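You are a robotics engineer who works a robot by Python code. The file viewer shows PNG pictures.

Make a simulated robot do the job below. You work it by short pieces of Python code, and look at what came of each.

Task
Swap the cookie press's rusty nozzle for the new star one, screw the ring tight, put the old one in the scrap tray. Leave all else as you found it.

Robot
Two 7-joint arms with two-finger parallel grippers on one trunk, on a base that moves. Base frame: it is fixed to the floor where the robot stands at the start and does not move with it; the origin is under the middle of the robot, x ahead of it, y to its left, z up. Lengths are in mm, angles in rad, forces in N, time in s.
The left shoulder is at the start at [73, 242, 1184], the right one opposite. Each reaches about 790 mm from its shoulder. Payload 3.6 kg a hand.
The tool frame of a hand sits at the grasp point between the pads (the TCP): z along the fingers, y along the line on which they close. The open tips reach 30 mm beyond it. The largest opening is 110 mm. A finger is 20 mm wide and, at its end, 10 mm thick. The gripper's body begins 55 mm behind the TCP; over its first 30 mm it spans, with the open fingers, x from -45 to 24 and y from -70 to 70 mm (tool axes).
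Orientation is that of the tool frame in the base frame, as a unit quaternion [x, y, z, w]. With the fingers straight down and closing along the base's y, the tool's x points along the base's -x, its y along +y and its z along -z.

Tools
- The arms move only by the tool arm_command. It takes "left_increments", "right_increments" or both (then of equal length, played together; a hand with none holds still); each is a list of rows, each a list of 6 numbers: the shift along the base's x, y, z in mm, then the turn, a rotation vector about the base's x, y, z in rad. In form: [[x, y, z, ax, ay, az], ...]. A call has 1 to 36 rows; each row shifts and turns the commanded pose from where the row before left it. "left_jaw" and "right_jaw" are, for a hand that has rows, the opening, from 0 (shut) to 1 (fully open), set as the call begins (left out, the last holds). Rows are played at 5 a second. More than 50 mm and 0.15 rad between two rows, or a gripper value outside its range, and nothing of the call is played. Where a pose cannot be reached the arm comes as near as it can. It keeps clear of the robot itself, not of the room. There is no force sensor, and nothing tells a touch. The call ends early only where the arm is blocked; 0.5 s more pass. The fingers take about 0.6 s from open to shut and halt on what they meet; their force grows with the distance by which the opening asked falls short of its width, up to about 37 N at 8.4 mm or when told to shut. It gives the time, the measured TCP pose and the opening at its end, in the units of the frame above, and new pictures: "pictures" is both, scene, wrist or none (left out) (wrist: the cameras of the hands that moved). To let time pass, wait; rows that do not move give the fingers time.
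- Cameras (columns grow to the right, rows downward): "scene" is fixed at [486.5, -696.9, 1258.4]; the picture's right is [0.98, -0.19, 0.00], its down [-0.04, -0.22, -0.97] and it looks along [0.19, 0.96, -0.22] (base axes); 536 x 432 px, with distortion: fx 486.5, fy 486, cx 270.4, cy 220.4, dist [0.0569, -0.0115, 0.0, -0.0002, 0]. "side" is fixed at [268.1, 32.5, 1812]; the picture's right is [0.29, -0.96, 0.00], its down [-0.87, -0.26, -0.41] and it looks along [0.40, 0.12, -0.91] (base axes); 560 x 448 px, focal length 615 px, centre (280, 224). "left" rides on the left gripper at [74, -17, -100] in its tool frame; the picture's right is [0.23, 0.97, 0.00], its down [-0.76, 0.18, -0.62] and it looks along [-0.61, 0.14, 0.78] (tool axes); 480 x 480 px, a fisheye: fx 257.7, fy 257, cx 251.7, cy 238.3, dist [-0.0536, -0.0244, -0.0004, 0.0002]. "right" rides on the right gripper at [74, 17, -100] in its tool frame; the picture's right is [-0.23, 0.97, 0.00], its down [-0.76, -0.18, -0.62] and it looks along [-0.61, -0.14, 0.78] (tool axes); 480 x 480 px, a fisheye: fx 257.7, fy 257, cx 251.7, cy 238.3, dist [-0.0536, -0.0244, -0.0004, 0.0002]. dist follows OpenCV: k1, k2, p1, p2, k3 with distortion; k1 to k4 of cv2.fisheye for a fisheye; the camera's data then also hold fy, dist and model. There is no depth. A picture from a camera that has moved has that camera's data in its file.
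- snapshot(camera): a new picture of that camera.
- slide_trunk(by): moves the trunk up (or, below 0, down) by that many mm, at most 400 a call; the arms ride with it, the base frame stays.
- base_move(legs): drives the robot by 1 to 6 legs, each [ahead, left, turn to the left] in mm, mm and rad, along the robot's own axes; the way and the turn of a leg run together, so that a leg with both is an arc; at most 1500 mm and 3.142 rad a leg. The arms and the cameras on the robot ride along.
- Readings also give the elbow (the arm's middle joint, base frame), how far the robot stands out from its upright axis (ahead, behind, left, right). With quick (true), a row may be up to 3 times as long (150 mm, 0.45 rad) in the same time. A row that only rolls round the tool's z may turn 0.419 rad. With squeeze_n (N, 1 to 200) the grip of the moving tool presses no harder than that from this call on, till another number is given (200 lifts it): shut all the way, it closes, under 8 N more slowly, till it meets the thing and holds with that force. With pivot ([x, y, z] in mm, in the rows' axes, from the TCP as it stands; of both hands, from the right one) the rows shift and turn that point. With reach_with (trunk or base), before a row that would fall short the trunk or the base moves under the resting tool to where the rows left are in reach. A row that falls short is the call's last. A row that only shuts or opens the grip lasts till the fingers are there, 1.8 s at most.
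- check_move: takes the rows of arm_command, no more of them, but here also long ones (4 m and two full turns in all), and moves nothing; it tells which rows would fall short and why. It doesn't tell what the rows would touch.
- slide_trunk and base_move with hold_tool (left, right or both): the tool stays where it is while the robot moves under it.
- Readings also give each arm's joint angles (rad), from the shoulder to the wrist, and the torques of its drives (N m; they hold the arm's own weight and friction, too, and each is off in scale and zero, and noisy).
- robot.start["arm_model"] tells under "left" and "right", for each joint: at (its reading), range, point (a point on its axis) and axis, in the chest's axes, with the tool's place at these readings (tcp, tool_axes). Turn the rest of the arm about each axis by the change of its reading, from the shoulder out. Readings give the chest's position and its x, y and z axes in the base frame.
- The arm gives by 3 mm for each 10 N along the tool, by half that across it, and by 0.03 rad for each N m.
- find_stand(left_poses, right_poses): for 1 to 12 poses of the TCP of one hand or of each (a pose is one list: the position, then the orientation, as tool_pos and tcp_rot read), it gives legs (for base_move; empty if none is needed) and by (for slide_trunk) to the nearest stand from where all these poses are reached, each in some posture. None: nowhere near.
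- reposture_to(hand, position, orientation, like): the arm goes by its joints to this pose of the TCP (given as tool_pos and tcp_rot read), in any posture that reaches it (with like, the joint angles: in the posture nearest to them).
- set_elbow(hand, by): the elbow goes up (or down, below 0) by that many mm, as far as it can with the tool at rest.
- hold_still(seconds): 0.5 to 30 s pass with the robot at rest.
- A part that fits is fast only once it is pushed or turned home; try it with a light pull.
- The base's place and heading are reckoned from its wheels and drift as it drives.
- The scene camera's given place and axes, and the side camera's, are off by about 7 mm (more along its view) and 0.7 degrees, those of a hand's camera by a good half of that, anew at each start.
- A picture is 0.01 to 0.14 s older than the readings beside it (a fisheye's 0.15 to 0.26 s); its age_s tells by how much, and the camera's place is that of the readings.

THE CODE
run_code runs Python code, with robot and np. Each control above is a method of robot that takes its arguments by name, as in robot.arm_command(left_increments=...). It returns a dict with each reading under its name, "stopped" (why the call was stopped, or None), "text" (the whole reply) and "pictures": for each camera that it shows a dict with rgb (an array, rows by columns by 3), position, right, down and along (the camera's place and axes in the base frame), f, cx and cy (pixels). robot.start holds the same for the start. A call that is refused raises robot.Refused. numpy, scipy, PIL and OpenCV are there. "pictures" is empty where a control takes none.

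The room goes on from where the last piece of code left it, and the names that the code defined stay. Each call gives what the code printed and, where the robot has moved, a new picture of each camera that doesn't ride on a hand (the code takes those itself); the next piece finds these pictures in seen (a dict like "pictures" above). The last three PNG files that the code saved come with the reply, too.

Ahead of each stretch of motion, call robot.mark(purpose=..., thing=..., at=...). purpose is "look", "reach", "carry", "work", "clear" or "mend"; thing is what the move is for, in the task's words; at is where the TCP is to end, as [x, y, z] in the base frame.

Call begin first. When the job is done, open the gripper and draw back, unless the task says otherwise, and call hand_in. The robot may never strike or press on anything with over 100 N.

Request:
begin()

```text
The code runs in /workdir/runs/start0.
time: 0.0
left_tool_pos: [298.9, 179.6, 1217.2]
left_tcp_rot: [-0.001, 1.0, -0.001, -0.002]
left_finger_gap: 110.1
left_joint angles: [2.269, 0.822, -1.306, 2.204, -1.709, 2.33, -2.463]
left_joint torques: [8.59, -3.13, 5.66, -2.88, -0.1, 0.04, -0.09]
left_elbow: [267.7, 449.6, 1311.6]
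right_tool_pos: [406.5, -63.6, 1120.8]
right_tcp_rot: [-0.001, 1.0, 0.0, -0.002]
right_finger_gap: 109.9
right_joint angles: [2.183, 0.431, -1.689, 1.895, -1.726, 1.836, -2.293]
right_joint torques: [15.66, 1.81, 5.32, -1.93, 0.25, 0.16, -0.09]
right_elbow: [340.2, -344.5, 1313.2]
trunk travel left (down, up): [-300.0, 463.0]
robot x, y, heading: [-2.4, -0.1, 0.002]
stands out: [466.0, 275.0, 520.0, 405.0]
chest position: [53.8, -0.5, 1186.8]
chest axes: [[0.989, 0.0, -0.1479], [0.0, 1.0, -0.0001], [0.1479, 0.0001, 0.989]]
at 0 s; pictures: scene, side
```

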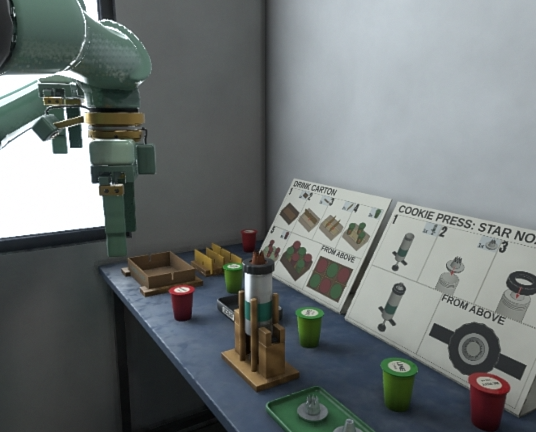

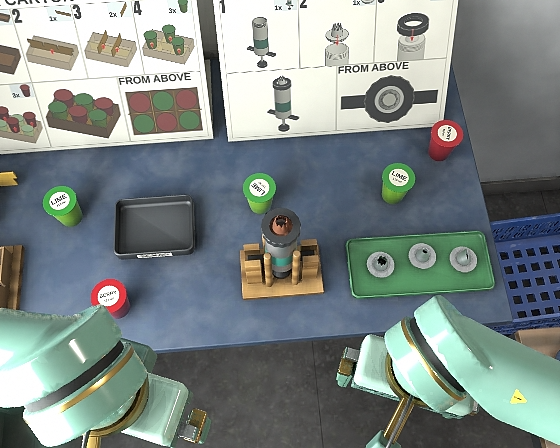

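```python
from PIL import Image
import cv2, json
print(robot.start.keys())
print(robot.start['arm_model'])
P=robot.start['pictures']
def crop(p,box,s,name):
    im=Image.fromarray(p['rgb']).crop(box); im=im.resize((int(im.width*s),int(im.height*s)),Image.BICUBIC); im.save(name)
for k,v in P.items(): print(k,{a:b for a,b in v.items() if a!='rgb'})
crop(P['side'],(210,0,480,160),4,'a.png')
crop(P['side'],(220,170,510,320),4,'b.png')
crop(P['scene'],(200,190,536,432),3.5,'c.png')
```

```text
dict_keys(['stopped', 'text', 'time', 'left_tool_pos', 'left_tcp_rot', 'left_finger_gap', 'left_joint angles', 'left_joint torques', 'left_elbow', 'right_tool_pos', 'right_tcp_rot', 'right_finger_gap', 'right_joint angles', 'right_joint torques', 'right_elbow', 'trunk travel left (down, up)', 'robot x, y, heading', 'stands out', 'chest position', 'chest axes', 'pictures', 'arm_model'])
{'left': {'at': [2.2684, 0.82153, -1.30603, 2.20418, -1.70833, 2.32932, -2.46231], 'range': [[-1.15192, 2.96706], [-0.40143, 2.56563], [-2.56563, 2.56563], [0.03491, 2.51327], [-2.86234, 2.86234], [-2.86234, 2.86234], [-3.00197, 3.00197]], 'point': [[19.4, 173.6, 0.2], [19.4, 241.6, 0.2], [68.2, 310.2, 41.2], [193.1, 450.9, 155.9], [211.0, 368.0, 202.2], [209.4, 179.3, 254.8], [217.6, 179.3, 200.4]], 'axis': [[0.0, -1.0, -0.0001], [-0.6427, -0.0001, 0.7661], [-0.5218, -0.7321, -0.4379], [0.7671, -0.1782, -0.6163], [0.0081, 0.9633, -0.2684], [0.4632, 0.6753, 0.5739], [-0.1474, 0.0011, 0.9891]], 'slides': [False, False, False, False, False, False, False], 'tcp': [237.4, 179.1, 66.9], 'tool_axes': [[-0.9891, -0.0018, -0.1474], [-0.0016, 1.0, -0.0014], [0.1474, -0.0011, -0.9891]]}, 'right': {'at': [2.18288, 0.43145, -1.68878, 1.89543, -1.72561, 1.83661, -2.29389], 'range': [[-1.15192, 2.96706], [-0.40143, 2.56563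], [-2.56563, 2.56563], [0.03491, 2.51327], [-2.86234, 2.86234], [-2.86234, 2.86234], [-3.00197, 3.00197]], 'point': [[19.4, -173.8, 0.2], [19.4, -241.8, 0.2], [88.9, -280.9, 49.1], [263.1, -346.0, 167.3], [301.2, -258.1, 180.1], [330.4, -64.5, 174.0], [338.5, -64.5, 119.6]], 'axis': [[0.0, -1.0, -0.0001], [0.575, 0.0001, -0.8182], [0.7432, -0.4183, 0.5222], [-0.5307, 0.1068, 0.8408], [0.1491, 0.9883, -0.0314], [-0.5683, 0.5731, -0.5904], [0.1475, 0.0001, -0.9891]], 'slides': [False, False, False, False, False, False, False], 'tcp': [358.4, -64.5, -13.9], 'tool_axes': [[-0.9891, 0.0, -0.1475], [0.0, 1.0, 0.0001], [0.1475, 0.0001, -0.9891]]}}
scene {'position': array([ 486.5, -696.9, 1258.4]), 'right': array([ 0.9815, -0.1914,  0.    ]), 'down': array([-0.0426, -0.2186, -0.9749]), 'along': array([ 0.1866,  0.9569, -0.2227]), 'f': 486.5, 'cx': 270.4, 'cy': 220.4, 'fy': 486.0, 'dist': array([ 0.0569, -0.0115,  0.    , -0.0002,  0.    ]), 'model': 'radial', 'age_s': 0.03}
right {'position': array([ 332.8,  -47.2, 1219.2]), 'right': array([ 2.278e-01,  9.737e-01, -2.000e-04]), 'down': array([ 0.7617, -0.1781,  0.623 ]), 'along': array([ 0.6066, -0.1421, -0.7822]), 'f': 257.7, 'cx': 251.7, 'cy': 238.3, 'fy': 257.0, 'dist': array([-0.0536, -0.0244, -0.0004,  0.0002]), 'model': 'fisheye', 'age_s': 0.228}
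left {'position': array([ 225.9,  161.9, 1317.4]), 'right': array([-2.294e-01,  9.733e-01,  4.000e-04]), 'down': array([0.762 , 0.1793, 0.6223]), 'along': array([ 0.6056,  0.143 , -0.7828]), 'f': 257.7, 'cx': 251.7, 'cy': 238.3, 'fy': 257.0, 'dist': array([-0.0536, -0.0244, -0.0004,  0.0002]), 'model': 'fisheye', 'age_s': 0.231}
side {'position': array([ 268.1,   32.5, 1812. ]), 'right': array([ 0.2901, -0.957 ,  0.    ]), 'down': array([-0.8715, -0.2642, -0.413 ]), 'along': array([ 0.3953,  0.1198, -0.9107]), 'f': 615.4, 'cx': 280.0, 'cy': 224.0, 'age_s': 0.047}
at 0 s; pictures: a.png, b.png, c.png
```

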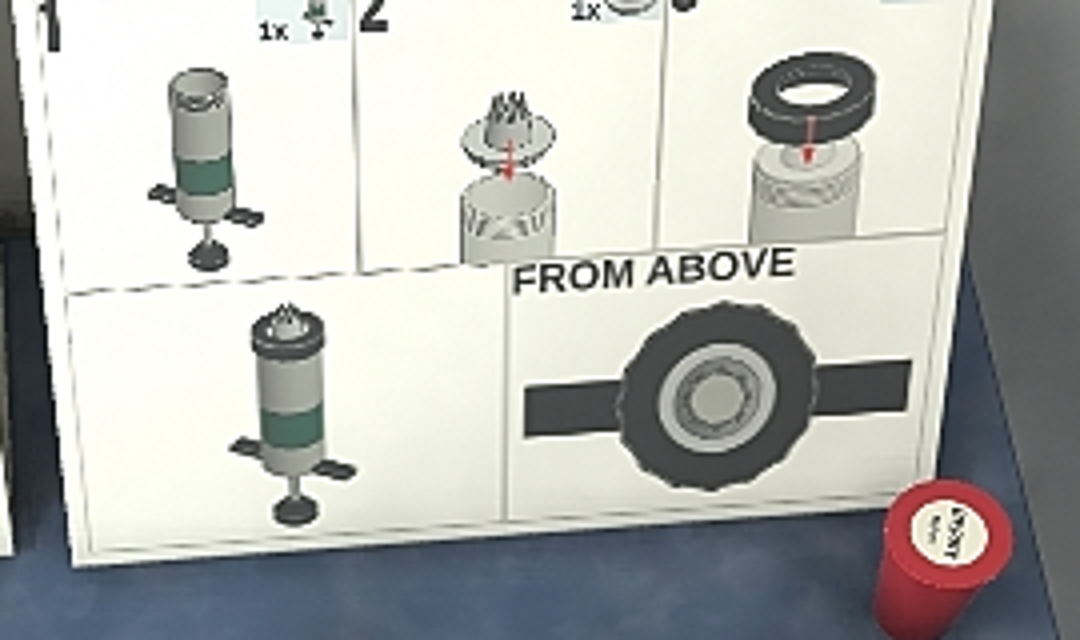

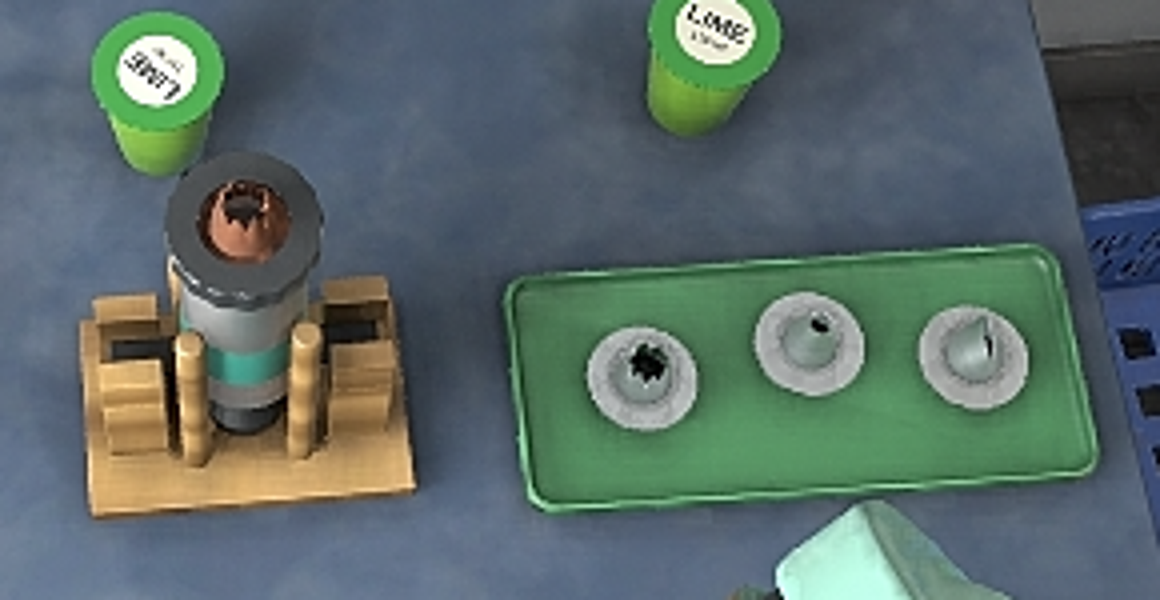

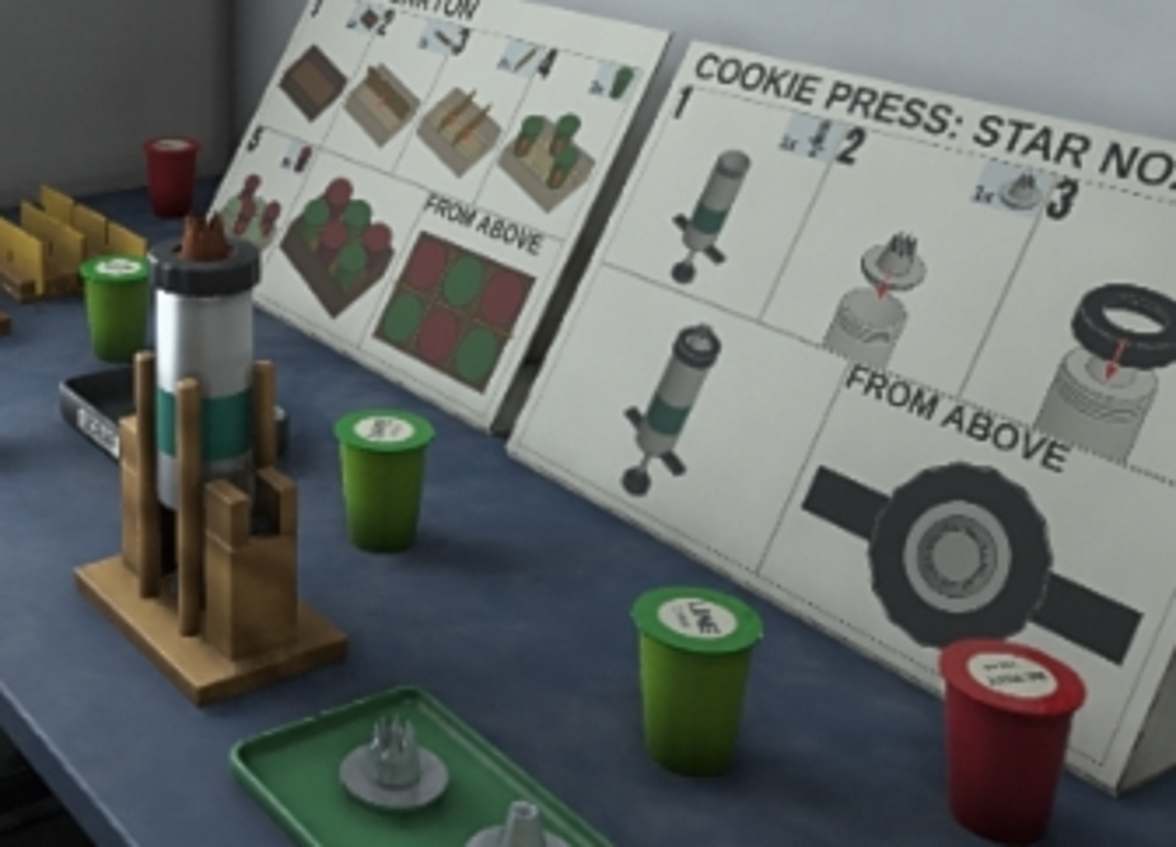

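```python
from scipy.spatial.transform import Rotation as Rot
def ray(p,uv):
    u,v=uv
    K=np.array([[p['f'],0,p['cx']],[0,p.get('fy',p['f']),p['cy']],[0,0,1.]])
    pt=np.array([[[u,v]]],float)
    m=p.get('model')
    if m=='fisheye': xy=cv2.fisheye.undistortPoints(pt,K,np.array(p['dist'],float))[0,0]
    elif m=='radial': xy=cv2.undistortPoints(pt,K,np.array(p['dist'],float))[0,0]
    else: xy=np.array([(u-p['cx'])/p['f'],(v-p['cy'])/p['f']])
    d=xy[0]*np.array(p['right'])+xy[1]*np.array(p['down'])+np.array(p['along'])
    return np.array(p['position'],float),d/np.linalg.norm(d)
def proj(p,X):
    X=np.atleast_2d(np.array(X,float))-np.array(p['position'])
    c=np.stack([X@np.array(p['right']),X@np.array(p['down']),X@np.array(p['along'])],1)
    K=np.array([[p['f'],0,p['cx']],[0,p.get('fy',p['f']),p['cy']],[0,0,1.]])
    m=p.get('model')
    if m=='fisheye': return cv2.fisheye.projectPoints(c[None],np.zeros(3),np.zeros(3),K,np.array(p['dist'],float))[0][0]
    if m=='radial': return cv2.projectPoints(c,np.zeros(3),np.zeros(3),K,np.array(p['dist'],float))[0][:,0]
    return c[:,:2]/c[:,2:]*p['f']+[p['cx'],p['cy']]
def tri(obs):
    A=np.zeros((3,3));b=np.zeros(3);rs=[]
    for p,uv in obs:
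        o,d=ray(p,uv);M=np.eye(3)-np.outer(d,d);A+=M;b+=M@o;rs.append((o,M))
    X=np.linalg.solve(A,b)
    return X.round(1),[round(float(np.linalg.norm(M@(X-o))),1) for o,M in rs]
def onz(p,uv,z):
    o,d=ray(p,uv);return o+d*(z-o[2])/d[2]
sc=lambda x,y:(200+x/3.5-.36,190+y/3.5-.36)
sd=lambda x,y:(220+x/4-.375,170+y/4-.375)
S,D=P['scene'],P['side']
for n,a,b in [('tip',(204,222),(243,202)),('ring top',(205,253),(244,226)),('lime1',(385,427),(157,71)),('lime2',(698,617),(714,25)),('startip',(395,725),(647,362)),('starbase',(394,775),(642,378)),('stand corner',(198,683),(414,487)),('stand c2',(75,570),(91,512)),('round tip',(523,808),(819,324)),('traycorner',(235,752),(540,505))]:
    print(n,tri([(S,sc(*a)),(D,sd(*b))]))
Image.fromarray(P['right']['rgb']).resize((960,960),Image.BICUBIC).save('a.png')
Image.fromarray(P['left']['rgb']).resize((960,960),Image.BICUBIC).save('b.png')
```

```text
tip (array([ 626. ,  140.2, 1003.4]), [0.8, 0.8])
ring top (array([625.3, 139.3, 986.4]), [1.7, 1.7])
lime1 (array([746.1, 215.9, 846.9]), [1.6, 1.6])
lime2 (array([837.8, -14.8, 844.3]), [1.9, 1.9])
startip (array([686.7, -24.6, 811. ]), [0.9, 0.9])
starbase (array([687.5, -25.5, 786.9]), [2.1, 2.1])
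stand corner (array([609.3,  57.9, 791.3]), [0.7, 0.7])
stand c2 (array([559.7, 188.9, 788.5]), [0.2, 0.2])
round tip (array([724.2, -92.4, 811.6]), [2.2, 2.2])
traycorner (array([618.1,   3.5, 787.8]), [1.0, 1.0])
at 0 s; pictures: a.png, b.png
```

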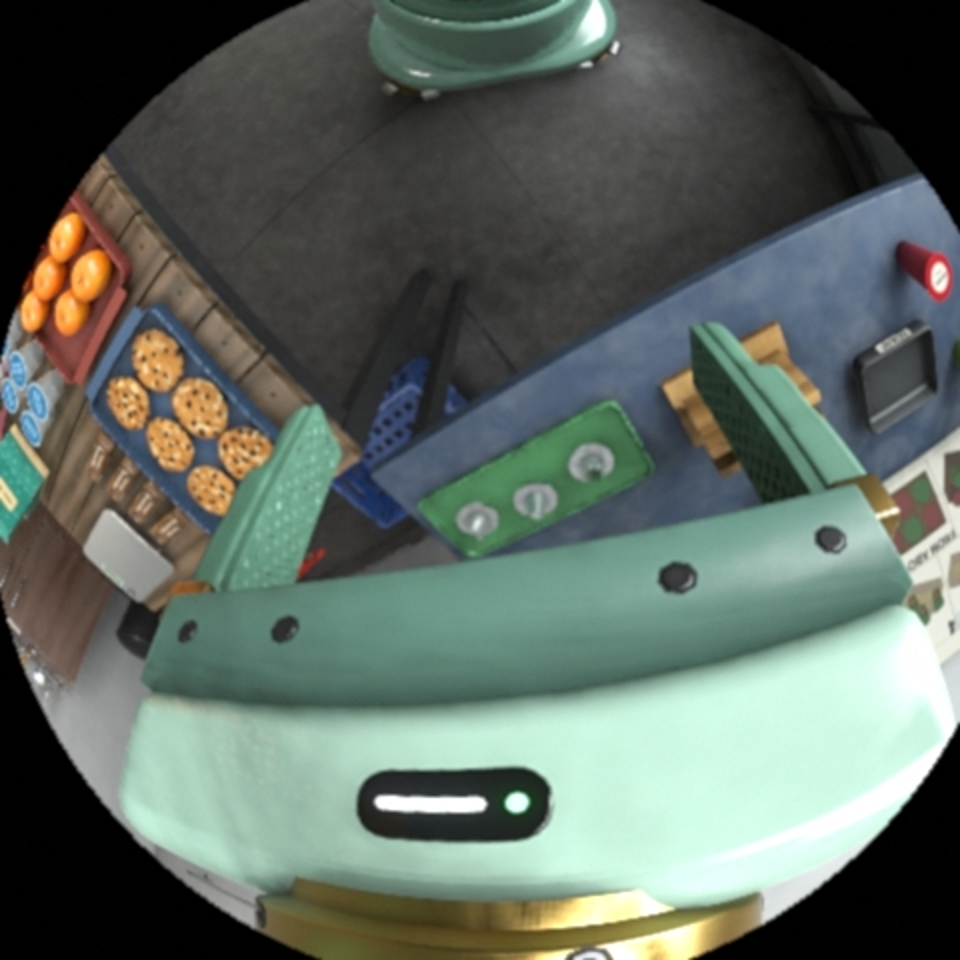

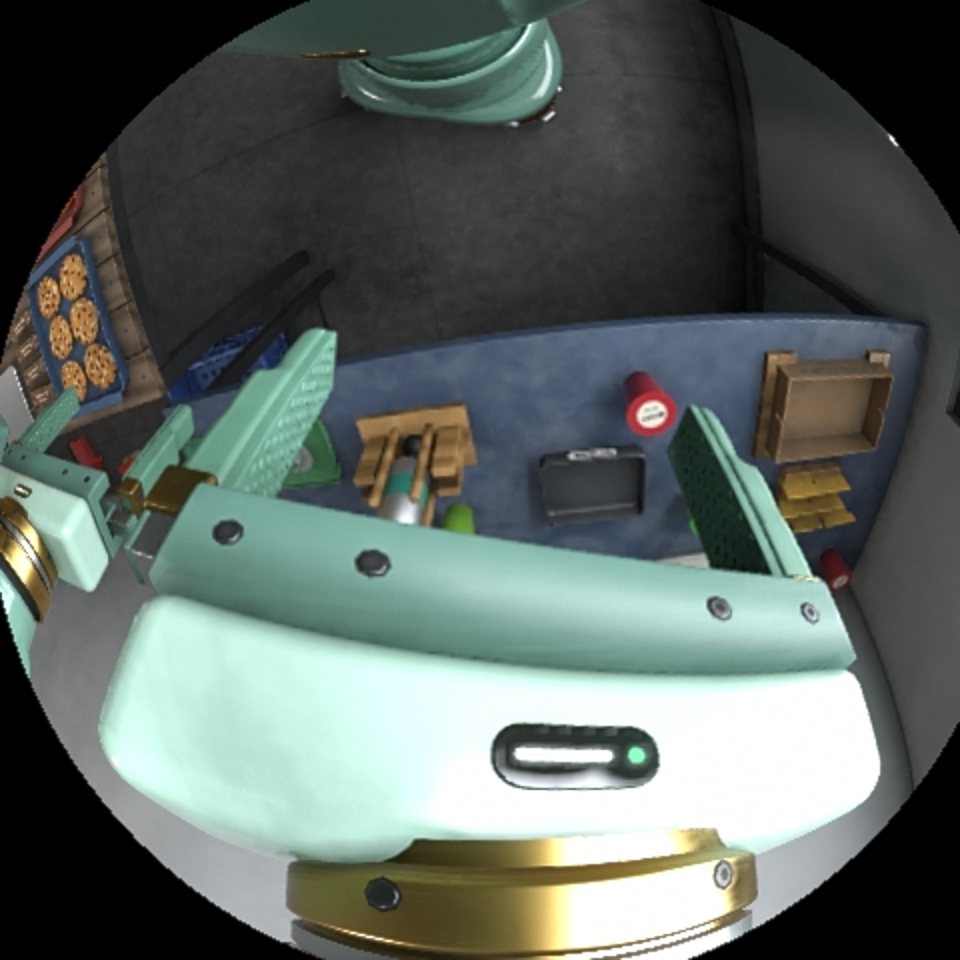

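```python
for uv in [(160,351),(330,340),(498,331)]: print('edge',onz(D,uv,780).round())
for uv in [(117,200),(192,196),(194,252),(115,256),(155,226)]: print('scrap',onz(D,uv,803).round())
print('berry',onz(D,(108,294),846).round(),'lime',onz(D,(60,200),846).round())
L=P['left'];R=P['right']
print(tri([(D,(108,294)),(S,(182,290)),(L,(651/2,412/2))]))
def qd(yaw): return list((Rot.from_rotvec([0,0,yaw])*Rot.from_quat([0,1,0,0])).as_quat())
lp=[[626,140,985]+qd(0),[626,140,1070]+qd(0)]
rp=[[626,140,1015]+qd(0.6),[626,140,1080]+qd(0.6),[687,-25,818]+qd(0.3),[625,375,825]+qd(1.0)]
r=robot.find_stand(left_poses=lp,right_poses=rp);print(r['text'])
r=robot.find_stand(left_poses=lp);print(r['text'])
crop(P['side'],(90,170,340,320),4,'a.png')
crop(P['scene'],(210,240,320,400),6,'b.png')
crop(P['scene'],(260,375,380,432),8,'c.png')
```

```text
edge [433. 294. 780.]
edge [534.  24. 780.]
edge [ 632. -246.  780.]
scrap [666. 465. 803.]
scrap [713. 336. 803.]
scrap [610. 295. 803.]
scrap [563. 425. 803.]
scrap [637. 379. 803.]
berry [485. 393. 846.] lime [620. 542. 846.]
(array([482.2, 393.9, 840.6]), [4.0, 9.7, 13.5])
legs: [[300.0, 225.0, 0.0], [0.0, 0.0, 0.262]]
by: 100.0
legs: [[75.0, -75.0, 0.0]]
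by: 0.0
at 0 s; pictures: scene, side, a.png, b.png, c.png
```

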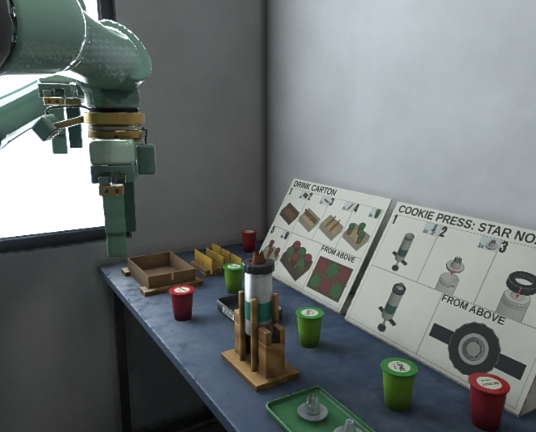

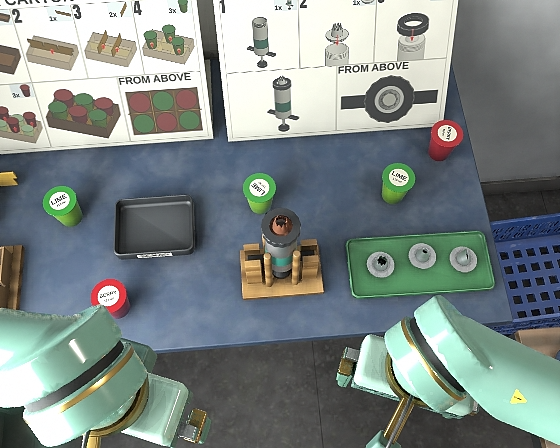

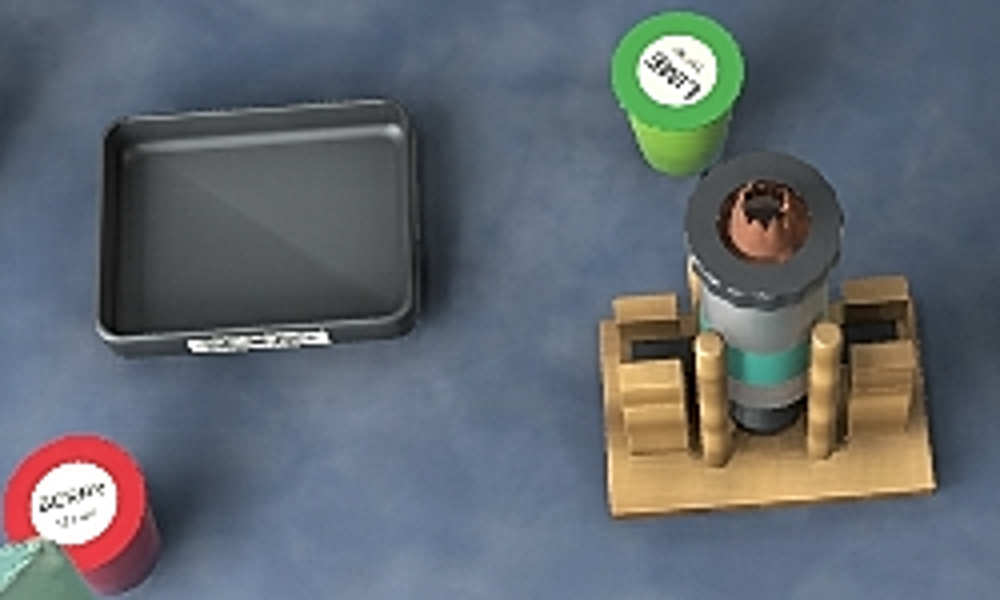

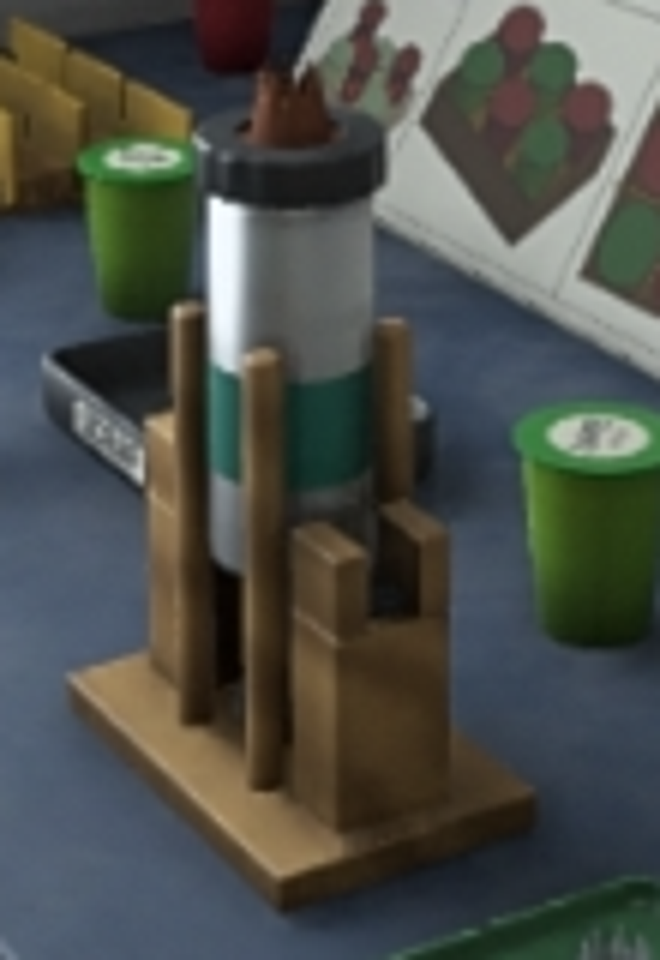

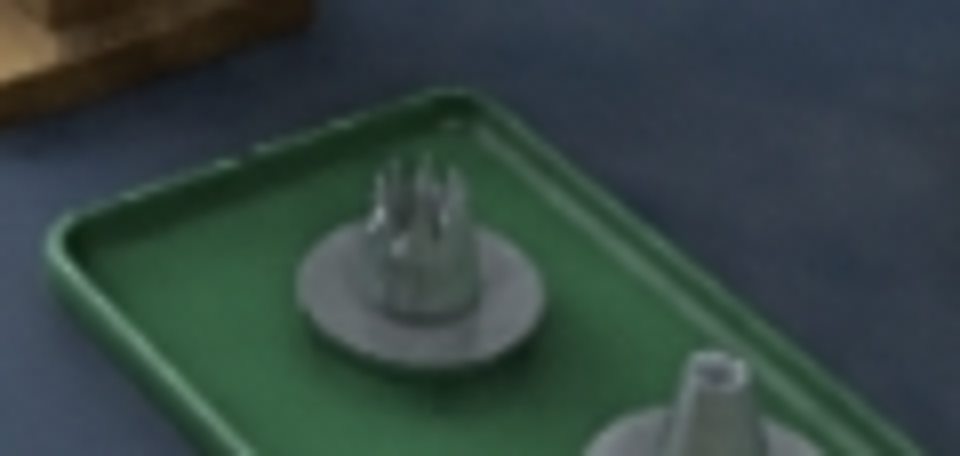

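```python
from scipy.optimize import least_squares
AM=robot.start['arm_model']
def fk(h,q):
    m=AM[h];Rm=np.eye(3);t=np.zeros(3);pts=[]
    for i in range(7):
        p=np.array(m['point'][i]);a=np.array(m['axis'][i]);a=a/np.linalg.norm(a)
        pts.append(Rm@p+t)
        Ri=cv2.Rodrigues(a*(q[i]-m['at'][i]))[0]
        t=Rm@(p-Ri@p)+t;Rm=Rm@Ri
    return Rm@np.array(m['tcp'])+t,Rm@np.array(m['tool_axes']).T,np.array(pts)
C0=np.array(robot.start['chest axes']).T
def chest(b):
    Rz=Rot.from_rotvec([0,0,b[2]]).as_matrix()
    return Rz@np.array([56.2,0,1186.8])+[b[0],b[1],0],Rz@C0
def ik(h,ch,pos,Rt,q0,w=2.):
    c,Cm=ch;lo,hi=np.array(AM[h]['range']).T;lo=lo.copy();hi=hi.copy();lo[6]=-9;hi[6]=9
    def f(q):
        p,Rm,_=fk(h,q)
        return np.r_[Cm@p+c-pos,200*cv2.Rodrigues(Cm@Rm@Rt.T)[0].ravel(),w*(q-q0)[:6]]
    s=least_squares(f,np.clip(q0,lo+1e-3,hi-1e-3),bounds=(lo,hi))
    p,Rm,pts=fk(h,s.x)
    return s.x,np.linalg.norm(s.fun[:6]),pts@Cm.T+c
Rd=lambda yaw:Rot.from_quat(qd(yaw)).as_matrix()
p,Rm,pts=fk('left',robot.start['left_joint angles']);c,Cm=chest((-2.4,0,0));print(Cm@p+c,Cm@pts[3]+c)
def segd(a,b):
    t=np.linspace(0,1,30)[:,None];X=a+(b-a)*t
    dz=np.maximum(X[:,2]-1003,0);dr=np.maximum(np.hypot(X[:,0]-626,X[:,1]-140)-28,0);return np.hypot(dz,dr).min()
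for b in [(200,30,0),(200,50,0.1),(200,100,0.2),(210,130,0.35),(190,150,0.45)]:
    print('base',b,'edge dist',round(509-(.937*b[0]+.35*b[1])))
    for h in ['left','right']:
        for n,pos in [('ring',(626,140,985)),('over',(626,140,1080)),('star',(687,-25,820)),('scrap',(632,355,822))]:
            q,e,pts=ik(h,chest(b),np.array(pos),Rd(b[2]),np.array(AM[h]['at']))
            print('  ',h,n,round(e,1),q.round(2),pts[3].round(),round(segd(pts[3],pts[5])))
print(onz(L,(450/2,123/2),150),onz(R,(500/2,88/2),150))
```

```text
[ 298.55412126  179.27036808 1218.0229907 ] [ 267.67204725  451.02529253 1312.44657051]
base (200, 30, 0) edge dist 311
   left ring 0.0 [ 1.75  0.58 -1.63  2.   -2.15  1.84 -2.31] [ 552.  419. 1190.] 172
   left over 0.0 [ 1.94  0.58 -1.55  1.96 -2.01  2.   -2.42] [ 546.  417. 1245.] 264
   left star 0.1 [ 1.43 -0.05 -1.75  1.14 -2.23  1.56 -2.36] [ 571.  228. 1091.] 48
   left scrap 0.0 [ 1.42  1.09 -1.76  1.87 -2.25  1.4  -2.69] [ 437.  534. 1128.] 187
   right ring 0.0 [ 1.88 -0.14 -1.79  1.4  -1.85  1.63 -2.13] [ 577. -140. 1228.] 172
   right over 0.0 [ 2.07 -0.13 -1.7   1.36 -1.75  1.79 -2.25] [ 564. -142. 1285.] 267
   right star 0.0 [ 1.58  0.26 -1.95  1.47 -2.05  1.35 -2.26] [ 580. -265. 1131.] 148
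   right scrap 108.2 [ 1.22 -0.4  -1.57  0.97 -2.47  1.33 -2.11] [ 518.  -63. 1053.] 29
base (200, 50, 0.1) edge dist 304
   left ring 0.0 [ 1.75  0.38 -1.63  1.85 -2.14  1.83 -2.24] [ 541.  416. 1191.] 172
   left over 0.0 [ 1.93  0.37 -1.55  1.81 -2.    1.98 -2.35] [ 535.  414. 1249.] 264
   left star 0.1 [ 1.41 -0.29 -1.77  0.86 -2.19  1.55 -2.39] [ 537.  209. 1091.] 52
   left scrap 0.0 [ 1.42  0.89 -1.73  1.79 -2.28  1.47 -2.6 ] [ 436.  541. 1114.] 187
   right ring 0.0 [ 1.9   0.06 -1.8   1.6  -1.88  1.61 -2.12] [ 606. -143. 1233.] 172
   right over 0.0 [ 2.07  0.07 -1.71  1.56 -1.76  1.77 -2.24] [ 592. -147. 1289.] 267
   right star 0.0 [ 1.6   0.46 -1.97  1.63 -2.09  1.33 -2.29] [ 597. -268. 1138.] 148
   right scrap 68.6 [ 1.27 -0.4  -1.57  0.87 -2.43  1.44 -2.25] [ 532.  -10. 1065.] 39
base (200, 100, 0.2) edge dist 287
   left ring 0.0 [ 1.75  0.09 -1.64  1.64 -2.11  1.82 -2.17] [ 533.  414. 1193.] 172
   left over 0.0 [ 1.94  0.09 -1.55  1.6  -1.99  1.96 -2.27] [ 526.  411. 1254.] 265
   left star 38.5 [ 1.27 -0.4  -1.57  0.84 -2.46  1.55 -2.32] [ 499.  255. 1065.] 33
   left scrap 0.0 [ 1.43  0.62 -1.73  1.7  -2.3   1.52 -2.45] [ 447.  558. 1102.] 187
   right ring 0.0 [ 1.92  0.35 -1.83  1.88 -1.92  1.6  -2.13] [ 630. -143. 1238.] 172
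   right over 0.0 [ 2.1   0.36 -1.73  1.84 -1.78  1.76 -2.26] [ 615. -148. 1291.] 267
   right star 0.0 [ 1.62  0.75 -2.02  1.81 -2.14  1.29 -2.37] [ 599. -264. 1148.] 148
   right scrap 9.2 [ 1.31 -0.4  -1.58  0.72 -2.42  1.62 -2.47] [ 541.   74. 1075.] 60
base (210, 130, 0.35) edge dist 267
   left ring 0.0 [ 1.76 -0.19 -1.65  1.43 -2.08  1.8  -2.1 ] [ 510.  405. 1195.] 172
   left over 0.0 [ 1.96 -0.19 -1.55  1.38 -1.96  1.94 -2.2 ] [ 502.  401. 1257.] 265
   left star 90.0 [ 1.19 -0.4  -1.57  1.04 -2.54  1.43 -2.09] [ 472.  325. 1044.] 14
   left scrap 0.0 [ 1.44  0.35 -1.74  1.56 -2.3   1.56 -2.33] [ 442.  558. 1095.] 187
   right ring 0.0 [ 1.96  0.65 -1.88  2.15 -1.96  1.59 -2.15] [ 664. -140. 1240.] 172
   right over 0.0 [ 2.14  0.66 -1.76  2.11 -1.79  1.78 -2.3 ] [ 649. -148. 1288.] 267
   right star 0.0 [ 1.66  1.08 -2.11  2.02 -2.23  1.25 -2.46] [ 611. -261. 1159.] 148
   right scrap 0.0 [ 1.55 -0.1  -1.94  1.17 -2.    1.4  -2.23] [ 627.   87. 1121.] 79
base (190, 150, 0.45) edge dist 278
   left ring 3.2 [ 1.69 -0.4  -1.58  1.14 -2.2   1.89 -2.2 ] [ 466.  386. 1177.] 172
   left over 4.4 [ 1.99 -0.4  -1.57  1.1  -1.92  1.91 -2.25] [ 457.  382. 1257.] 266
   left star 135.3 [ 1.13 -0.4  -1.57  1.1  -2.56  1.3  -1.98] [ 424.  366. 1030.] 15
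   left scrap 0.0 [ 1.44  0.11 -1.74  1.31 -2.26  1.56 -2.34] [ 420.  535. 1092.] 187
   right ring 0.0 [ 2.    0.88 -1.92  2.23 -2.    1.62 -2.31] [ 653. -142. 1235.] 172
   right over 0.0 [ 2.19  0.88 -1.8   2.19 -1.83  1.83 -2.45] [ 639. -149. 1278.] 267
   right star 0.0 [ 1.68  1.29 -2.14  2.02 -2.21  1.22 -2.65] [ 590. -250. 1164.] 148
   right scrap 0.0 [ 1.57  0.12 -1.94  1.36 -2.03  1.38 -2.25] [ 645.   90. 1128.] 84
[202.99412129  38.43910515 150.        ] [208.37171774 -25.16081252 150.        ]
at 0 s; pictures: none, as the robot has not moved
```

```python
robot.mark(purpose="reach",thing="cookie press ring",at=[441,404,1217])
r=robot.base_move(legs=[[243,96,0.34]])
print(r['text'])
ST=r
PR1=robot.snapshot(camera='right')['pictures']['right'];PL1=robot.snapshot(camera='left')['pictures']['left']
def big(p,name,s=2): Image.fromarray(p['rgb']).resize((int(p['rgb'].shape[1]*s),int(p['rgb'].shape[0]*s)),Image.BICUBIC).save(name)
big(PR1,'a.png');big(PL1,'b.png')
```

```text
time: 3.4
left_tool_pos: [451.0, 405.6, 1217.2]
left_tcp_rot: [-0.168, 0.986, 0.0, 0.0]
left_finger_gap: 110.1
left_joint angles: [2.267, 0.822, -1.307, 2.204, -1.709, 2.328, -2.463]
left_joint torques: [8.85, -3.02, 5.49, -2.91, -0.05, 0.1, -0.09]
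left_elbow: [328.8, 648.1, 1309.8]
right_tool_pos: [631.7, 210.3, 1119.0]
right_tcp_rot: [-0.166, 0.986, -0.001, 0.0]
right_finger_gap: 109.9
right_joint angles: [2.183, 0.431, -1.689, 1.894, -1.724, 1.838, -2.295]
right_joint torques: [15.53, 2.14, 4.97, -2.36, 0.27, 0.18, -0.14]
right_elbow: [660.5, -78.9, 1314.8]
trunk travel left (down, up): [-300.0, 463.0]
robot x, y, heading: [224.1, 133.6, 0.332]
stands out: [467.0, 290.0, 519.0, 405.0]
chest position: [277.5, 155.9, 1187.1]
chest axes: [[0.934, 0.3249, -0.1487], [-0.3285, 0.9445, 0.0001], [0.1405, 0.0488, 0.9889]]
at 3 s; pictures: scene, side, a.png, b.png
```

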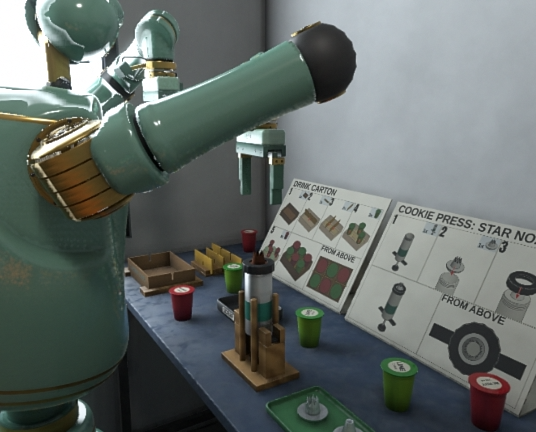

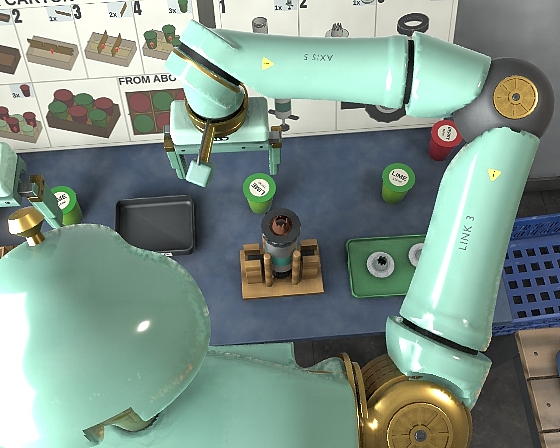

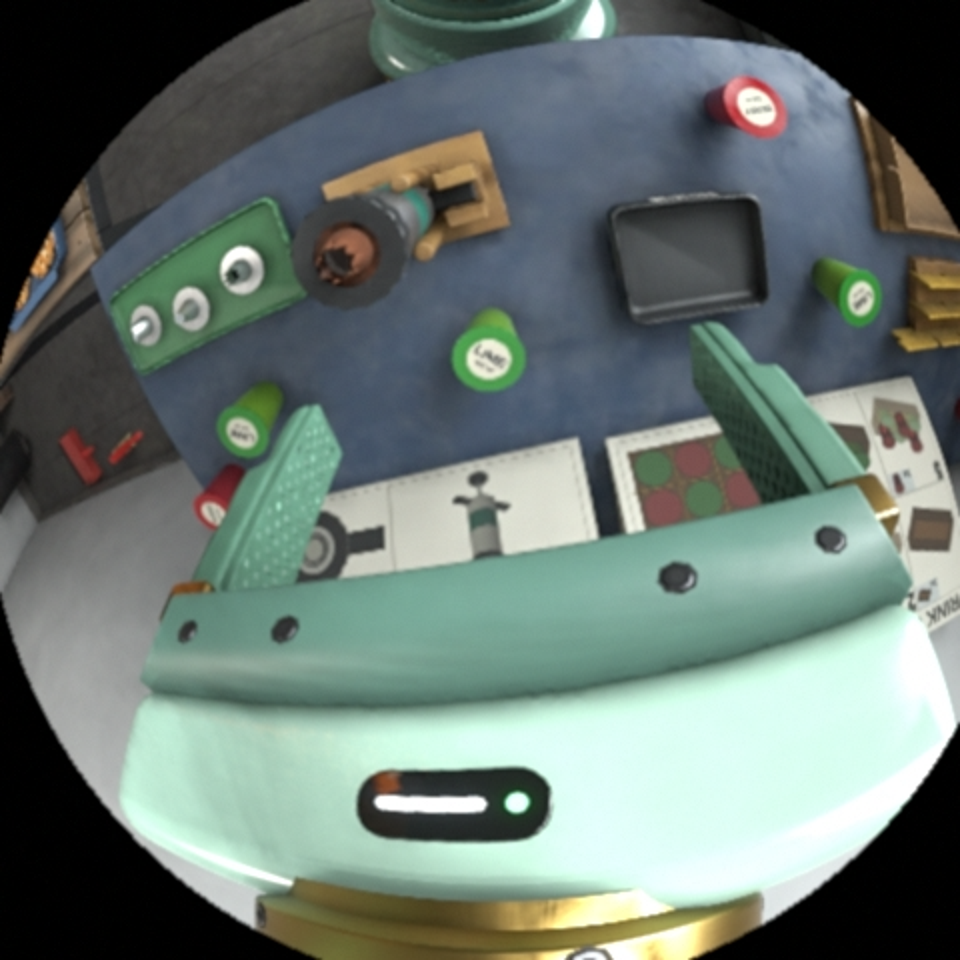

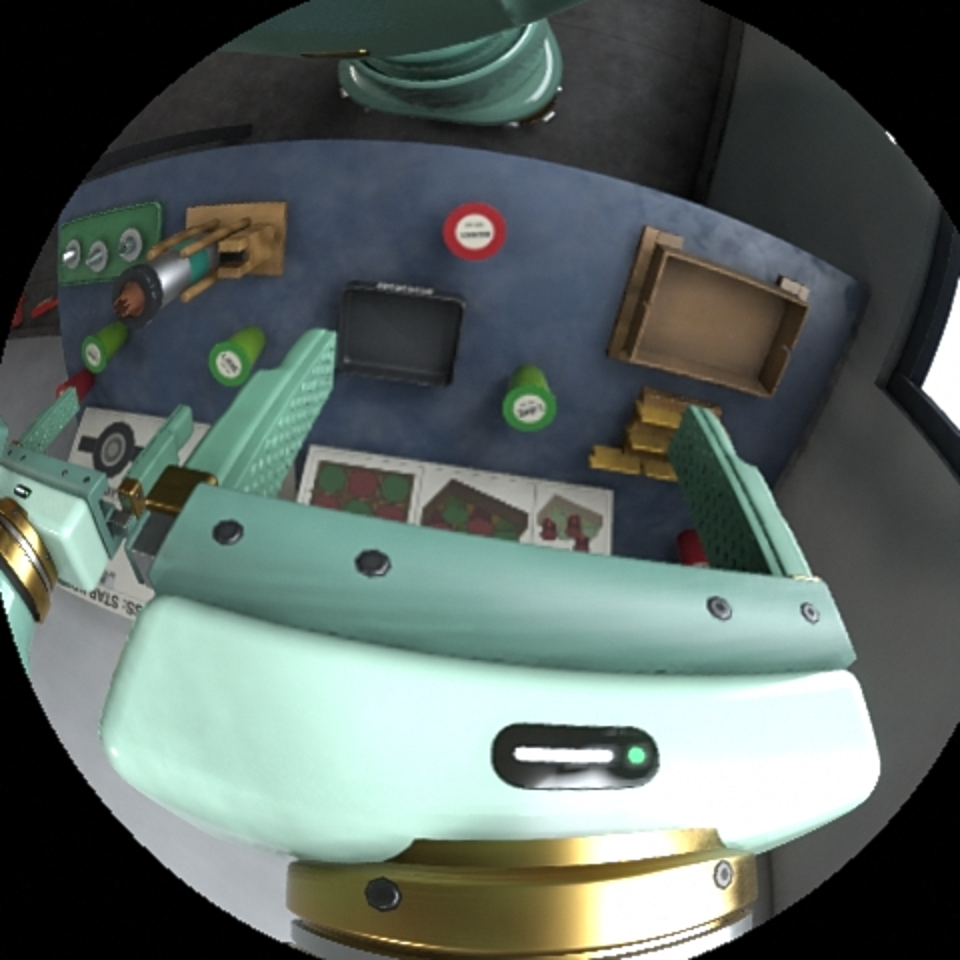

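```python
def zoom(p,c,half,s,name,marks=None):
    x0,y0=int(c[0]-half),int(c[1]-half)
    im=np.array(Image.fromarray(p['rgb']).crop((x0,y0,x0+2*half,y0+2*half)).resize((2*half*s,2*half*s),Image.BICUBIC))
    if marks is not None:
        for m in marks:
            cv2.circle(im,(int(round((m[0]-x0+.5)*s-.5)),int(round((m[1]-y0+.5)*s-.5))),1,(255,0,0),-1)
    if name: Image.fromarray(im).save(name)
    return im
def circ(c,rad,n=48):
    a=np.linspace(0,2*np.pi,n,endpoint=False);return np.array(c,float)+rad*np.stack([np.cos(a),np.sin(a),0*a],1)
print(tri([(PR1,(347/2,254/2)),(PL1,(134/2,297/2))]))
print(onz(PR1,(348/2,254/2),986))
print('tip',tri([(PR1,(336/2,263/2)),(PL1,(122/2,304/2))]))
print('lime',tri([(PR1,(489/2,357/2)),(PL1,(229/2,364/2))]))
print('berry',tri([(PR1,(756/2,107/2)),(PL1,(474/2,231/2))]))
print('star',tri([(PR1,(241/2,270/2)),(PL1,(131/2,244/2))]))
zoom(PR1,(174,127),45,10,'a.png',proj(PR1,circ(onz(PR1,(348/2,254/2),986),28.7)))
zoom(PL1,(75,140),45,10,'b.png')
```

```text
(array([619.5, 133.6, 972.1]), [2.4, 2.4])
[614.46415205 136.25668575 986.        ]
tip (array([619. , 133.1, 990.7]), [1.9, 1.9])
lime (array([737.5, 211.1, 833.9]), [1.9, 1.9])
berry (array([474.4, 387.6, 845. ]), [1.0, 1.0])
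star (array([682.4, -35.8, 770.9]), [4.6, 4.6])
at 3 s; pictures: a.png, b.png
```

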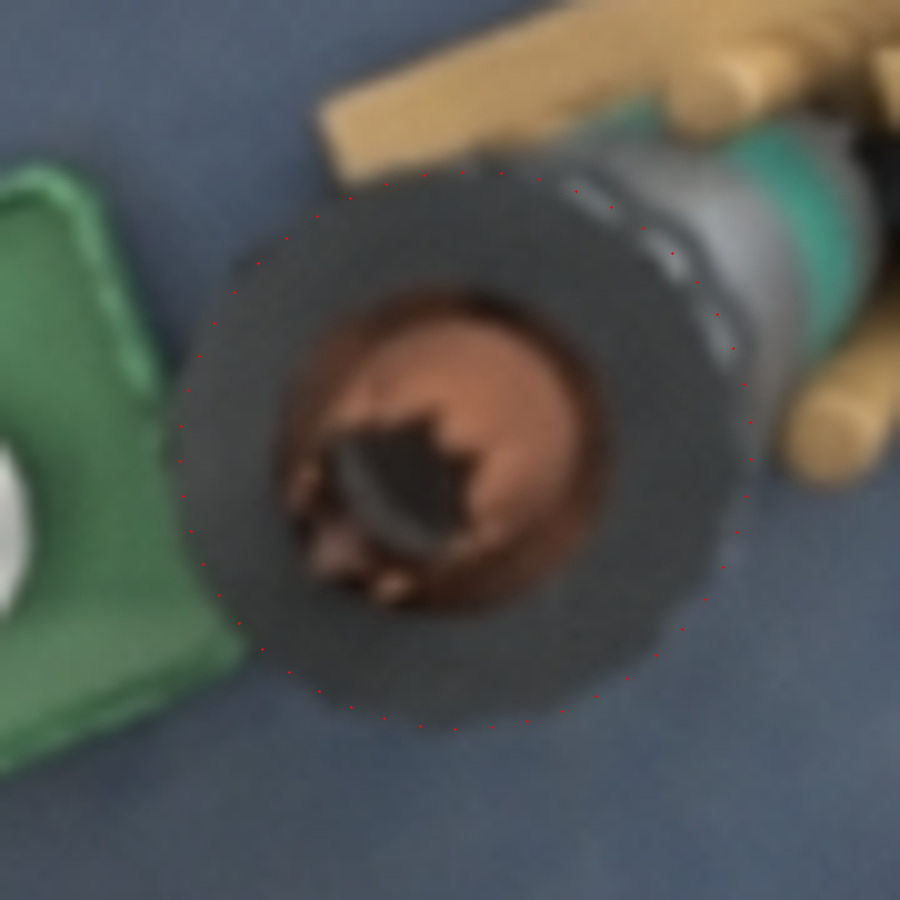

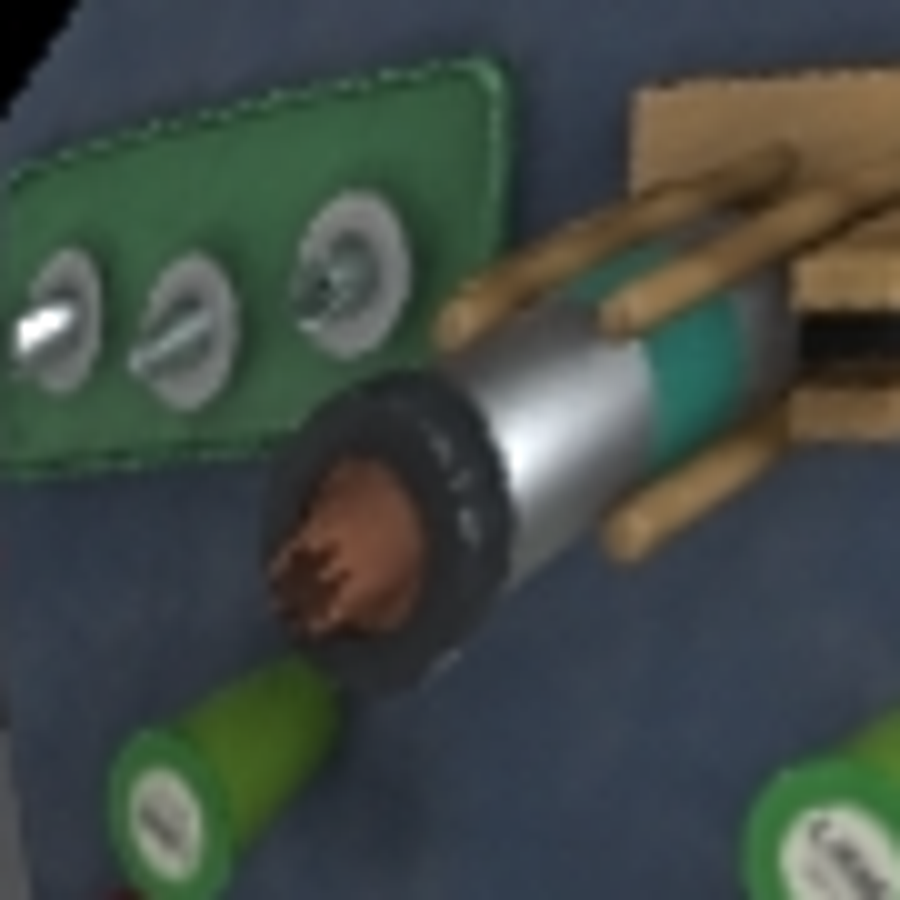

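```python
from scipy.interpolate import CubicSpline, PchipInterpolator
def rq(r,h): return Rot.from_quat(r[h+'_tcp_rot'])
def yawof(r,h):
    m=rq(r,h).as_matrix();return float(np.arctan2(-m[1,0],-m[0,0]))
def tilt(r,h): return rq(r,h).as_matrix()[:2,2].round(4)
CMD={h:np.r_[ST[h+'_tool_pos'],yawof(ST,h)] for h in ['left','right']}
def path(h,way,n=None,step=40,astep=0.13,start=None):
    W=np.array([CMD[h] if start is None else start]+[np.array(w,float) for w in way])
    d=np.maximum(np.linalg.norm(np.diff(W[:,:3],axis=0),axis=1)/step,np.abs(np.diff(W[:,3]))/astep)+1e-6
    s=np.r_[0,np.cumsum(d)];f=PchipInterpolator(s,W) if len(W)>2 else (lambda t:W[0]+np.outer(t/s[-1],W[1]-W[0]))
    auto=n is None
    if auto: n=int(np.ceil(s[-1]))+1
    while True:
        w=np.ones(n)
        if n>=3: w[0]=.55;w[-1]=.4
        if n>=6: w[1]=.9;w[-2]=.8
        t=np.r_[0,np.cumsum(w)]/w.sum()*s[-1];X=f(t);dX=np.diff(X,axis=0)
        if not auto or (np.linalg.norm(dX[:,:3],axis=1).max()<49 and np.abs(dX[:,3]).max()<.149): break
        n+=1
    return [[*map(float,x[:3]),0.,0.,float(x[3])] for x in dX]
LOG=[]
def go(left=None,right=None,**kw):
    global LAST
    a={}
    if left is not None:a['left_increments']=left
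    if right is not None:a['right_increments']=right
    r=robot.arm_command(**a,**kw)
    for h,rows in (('left',left),('right',right)):
        if rows is not None:
            s=np.sum(rows,0);CMD[h]=CMD[h]+s[[0,1,2,5]]
            print(h,'cmd',CMD[h].round(2),'got',r[h+'_tool_pos'],'yaw',round(yawof(r,h),3),'tilt',tilt(r,h),'gap',r[h+'_finger_gap'])
            print('   q',r[h+'_joint angles'],'tau',r[h+'_joint torques'],'elbow',r[h+'_elbow'])
    print('t',r['time'],'stopped',r['stopped'],'chest',r['chest position'])
    if r['stopped']: print(r['text'])
    LAST=r;LOG.append(r);return r
def snap(c): return robot.snapshot(camera=c)['pictures'][c]
print(CMD)
lr=path('left',[[520,300,1160,0.2],[619,134,1065,0.0]],n=12)
rr=path('right',[[655,40,1100,0.33],[680,-115,1050,0.33]],n=10)+[[0]*6]*2
print(np.round(lr,2),np.round(rr,2))
print(robot.check_move(left_increments=lr,right_increments=rr)['text'])
print(robot.check_move(left_increments=lr+[[0,0,-80,0,0,0]]+[[0,0,0,0,0,.4]]*13,right_increments=rr+[[0]*6]*14)['text'])
```

```text
{'left': array([4.51000000e+02, 4.05600000e+02, 1.21720000e+03, 3.37529407e-01]), 'right': array([6.31700000e+02, 2.10300000e+02, 1.11900000e+03, 3.33585416e-01])}
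[[ 9.350e+00 -1.388e+01 -7.370e+00  0.000e+00  0.000e+00 -2.000e-02]
 [ 1.516e+01 -2.274e+01 -1.216e+01  0.000e+00  0.000e+00 -3.000e-02]
 [ 1.662e+01 -2.532e+01 -1.368e+01  0.000e+00  0.000e+00 -3.000e-02]
 [ 1.633e+01 -2.538e+01 -1.388e+01  0.000e+00  0.000e+00 -3.000e-02]
 [ 1.602e+01 -2.545e+01 -1.409e+01  0.000e+00  0.000e+00 -3.000e-02]
 [ 1.580e+01 -2.549e+01 -1.425e+01  0.000e+00  0.000e+00 -3.000e-02]
 [ 1.561e+01 -2.554e+01 -1.441e+01  0.000e+00  0.000e+00 -3.000e-02]
 [ 1.540e+01 -2.558e+01 -1.457e+01  0.000e+00  0.000e+00 -3.000e-02]
 [ 1.518e+01 -2.563e+01 -1.474e+01  0.000e+00  0.000e+00 -3.000e-02]
 [ 1.494e+01 -2.569e+01 -1.491e+01  0.000e+00  0.000e+00 -3.000e-02]
 [ 1.177e+01 -2.059e+01 -1.206e+01  0.000e+00  0.000e+00 -2.000e-02]
 [ 5.820e+00 -1.031e+01 -6.080e+00  0.000e+00  0.000e+00 -1.000e-02]] [[  2.73 -21.57  -0.6    0.     0.    -0.  ]
 [  4.57 -35.04  -2.43   0.     0.    -0.  ]
 [  5.23 -38.55  -4.35   0.     0.    -0.  ]
 [  5.37 -38.15  -5.55   0.     0.    -0.  ]
 [  5.51 -37.75  -6.19   0.     0.    -0.  ]
 [  5.67 -37.35  -8.03   0.     0.     0.  ]
 [  5.83 -36.96 -10.89   0.     0.     0.  ]
 [  5.99 -36.56 -13.12   0.     0.     0.  ]
 [  4.9  -28.96 -11.69   0.     0.     0.  ]
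 [  2.49 -14.39  -6.14   0.     0.     0.  ]
 [  0.     0.     0.     0.     0.     0.  ]
 [  0.     0.     0.     0.     0.     0.  ]]
right hand would fall short: row 9, 10 (row 9: joint 3, 7 at its end (1 is at the shoulder); short by 6.0 mm and 0.0 rad; another posture of the arm reaches the last pose; with reach_with the robot looks for a place from which the rows are in reach)
right hand would fall short: row 9, 10, 11, 12, 13, 14, 15, 16, 17, 18, 19, 20, 21, 22, 23, 24, 25, 26 (row 9: joint 3, 7 at its end (1 is at the shoulder); short by 6.0 mm and 0.0 rad; another posture of the arm reaches the last pose; with reach_with the robot looks for a place from which the rows are in reach)
at 3 s; pictures: scene, side
```

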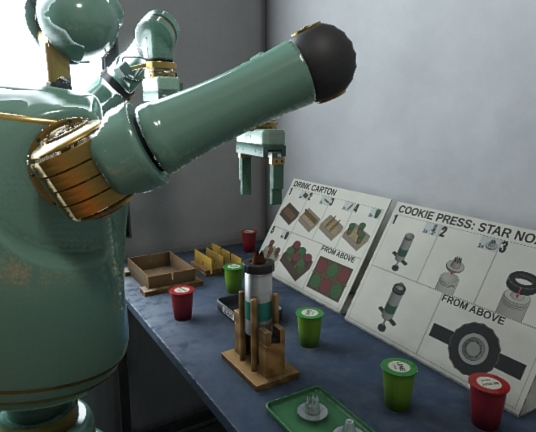

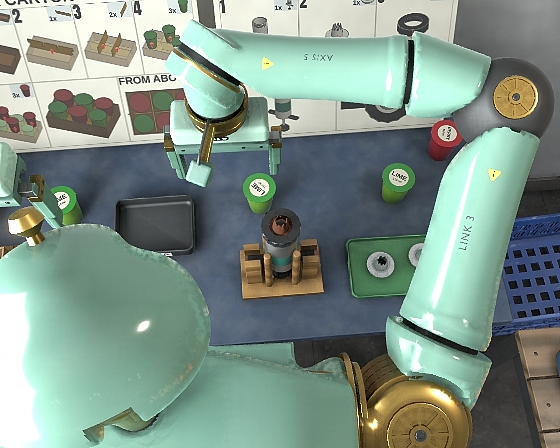

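```python
np.set_printoptions(suppress=True,linewidth=160)
rr=path('right',[[660,40,1100,0.1],[695,-110,1050,-0.1]],n=10)+[[0]*6]*2
t1=robot.check_move(left_increments=lr,right_increments=rr)['text'];print(t1)
print(robot.check_move(left_increments=lr+[[0,0,-80,0,0,0]]+[[0,0,0,0,0,.4]]*13,right_increments=rr+[[0]*6]*14)['text'])
if 'short' not in t1:
    robot.mark(purpose="reach",thing="cookie press ring",at=[619,134,1065])
    r=go(lr,rr,left_jaw=0.78,right_jaw=0.5)
    PL2=snap('left');PR2=snap('right');big(PL2,'a.png');big(PR2,'b.png')
```

```text
every row is in reach
every row is in reach
left cmd [ 619.  134. 1065.    0.] got [619.3, 132.6, 1063.8] yaw -0.006 tilt [0.    0.002] gap 85.9
   q [1.958, -0.185, -1.573, 1.477, -1.936, 1.88, -2.423] tau [11.88, 3.79, 8.41, -0.76, -0.18, 0.0, -0.01] elbow [521.2, 402.6, 1252.8]
right cmd [ 695.  -110.  1050.    -0.1] got [691.7, -108.2, 1051.5] yaw -0.096 tilt [ 0.002  -0.0001] gap 55.2
   q [2.316, 1.482, -1.979, 2.197, -2.133, 2.087, -2.705] tau [8.76, -7.28, 4.69, -1.18, 0.24, 0.19, -0.12] elbow [523.9, -337.9, 1204.2]
t 6.3 stopped None chest [275.5, 156.1, 1184.8]
at 6 s; pictures: scene, side, a.png, b.png
```

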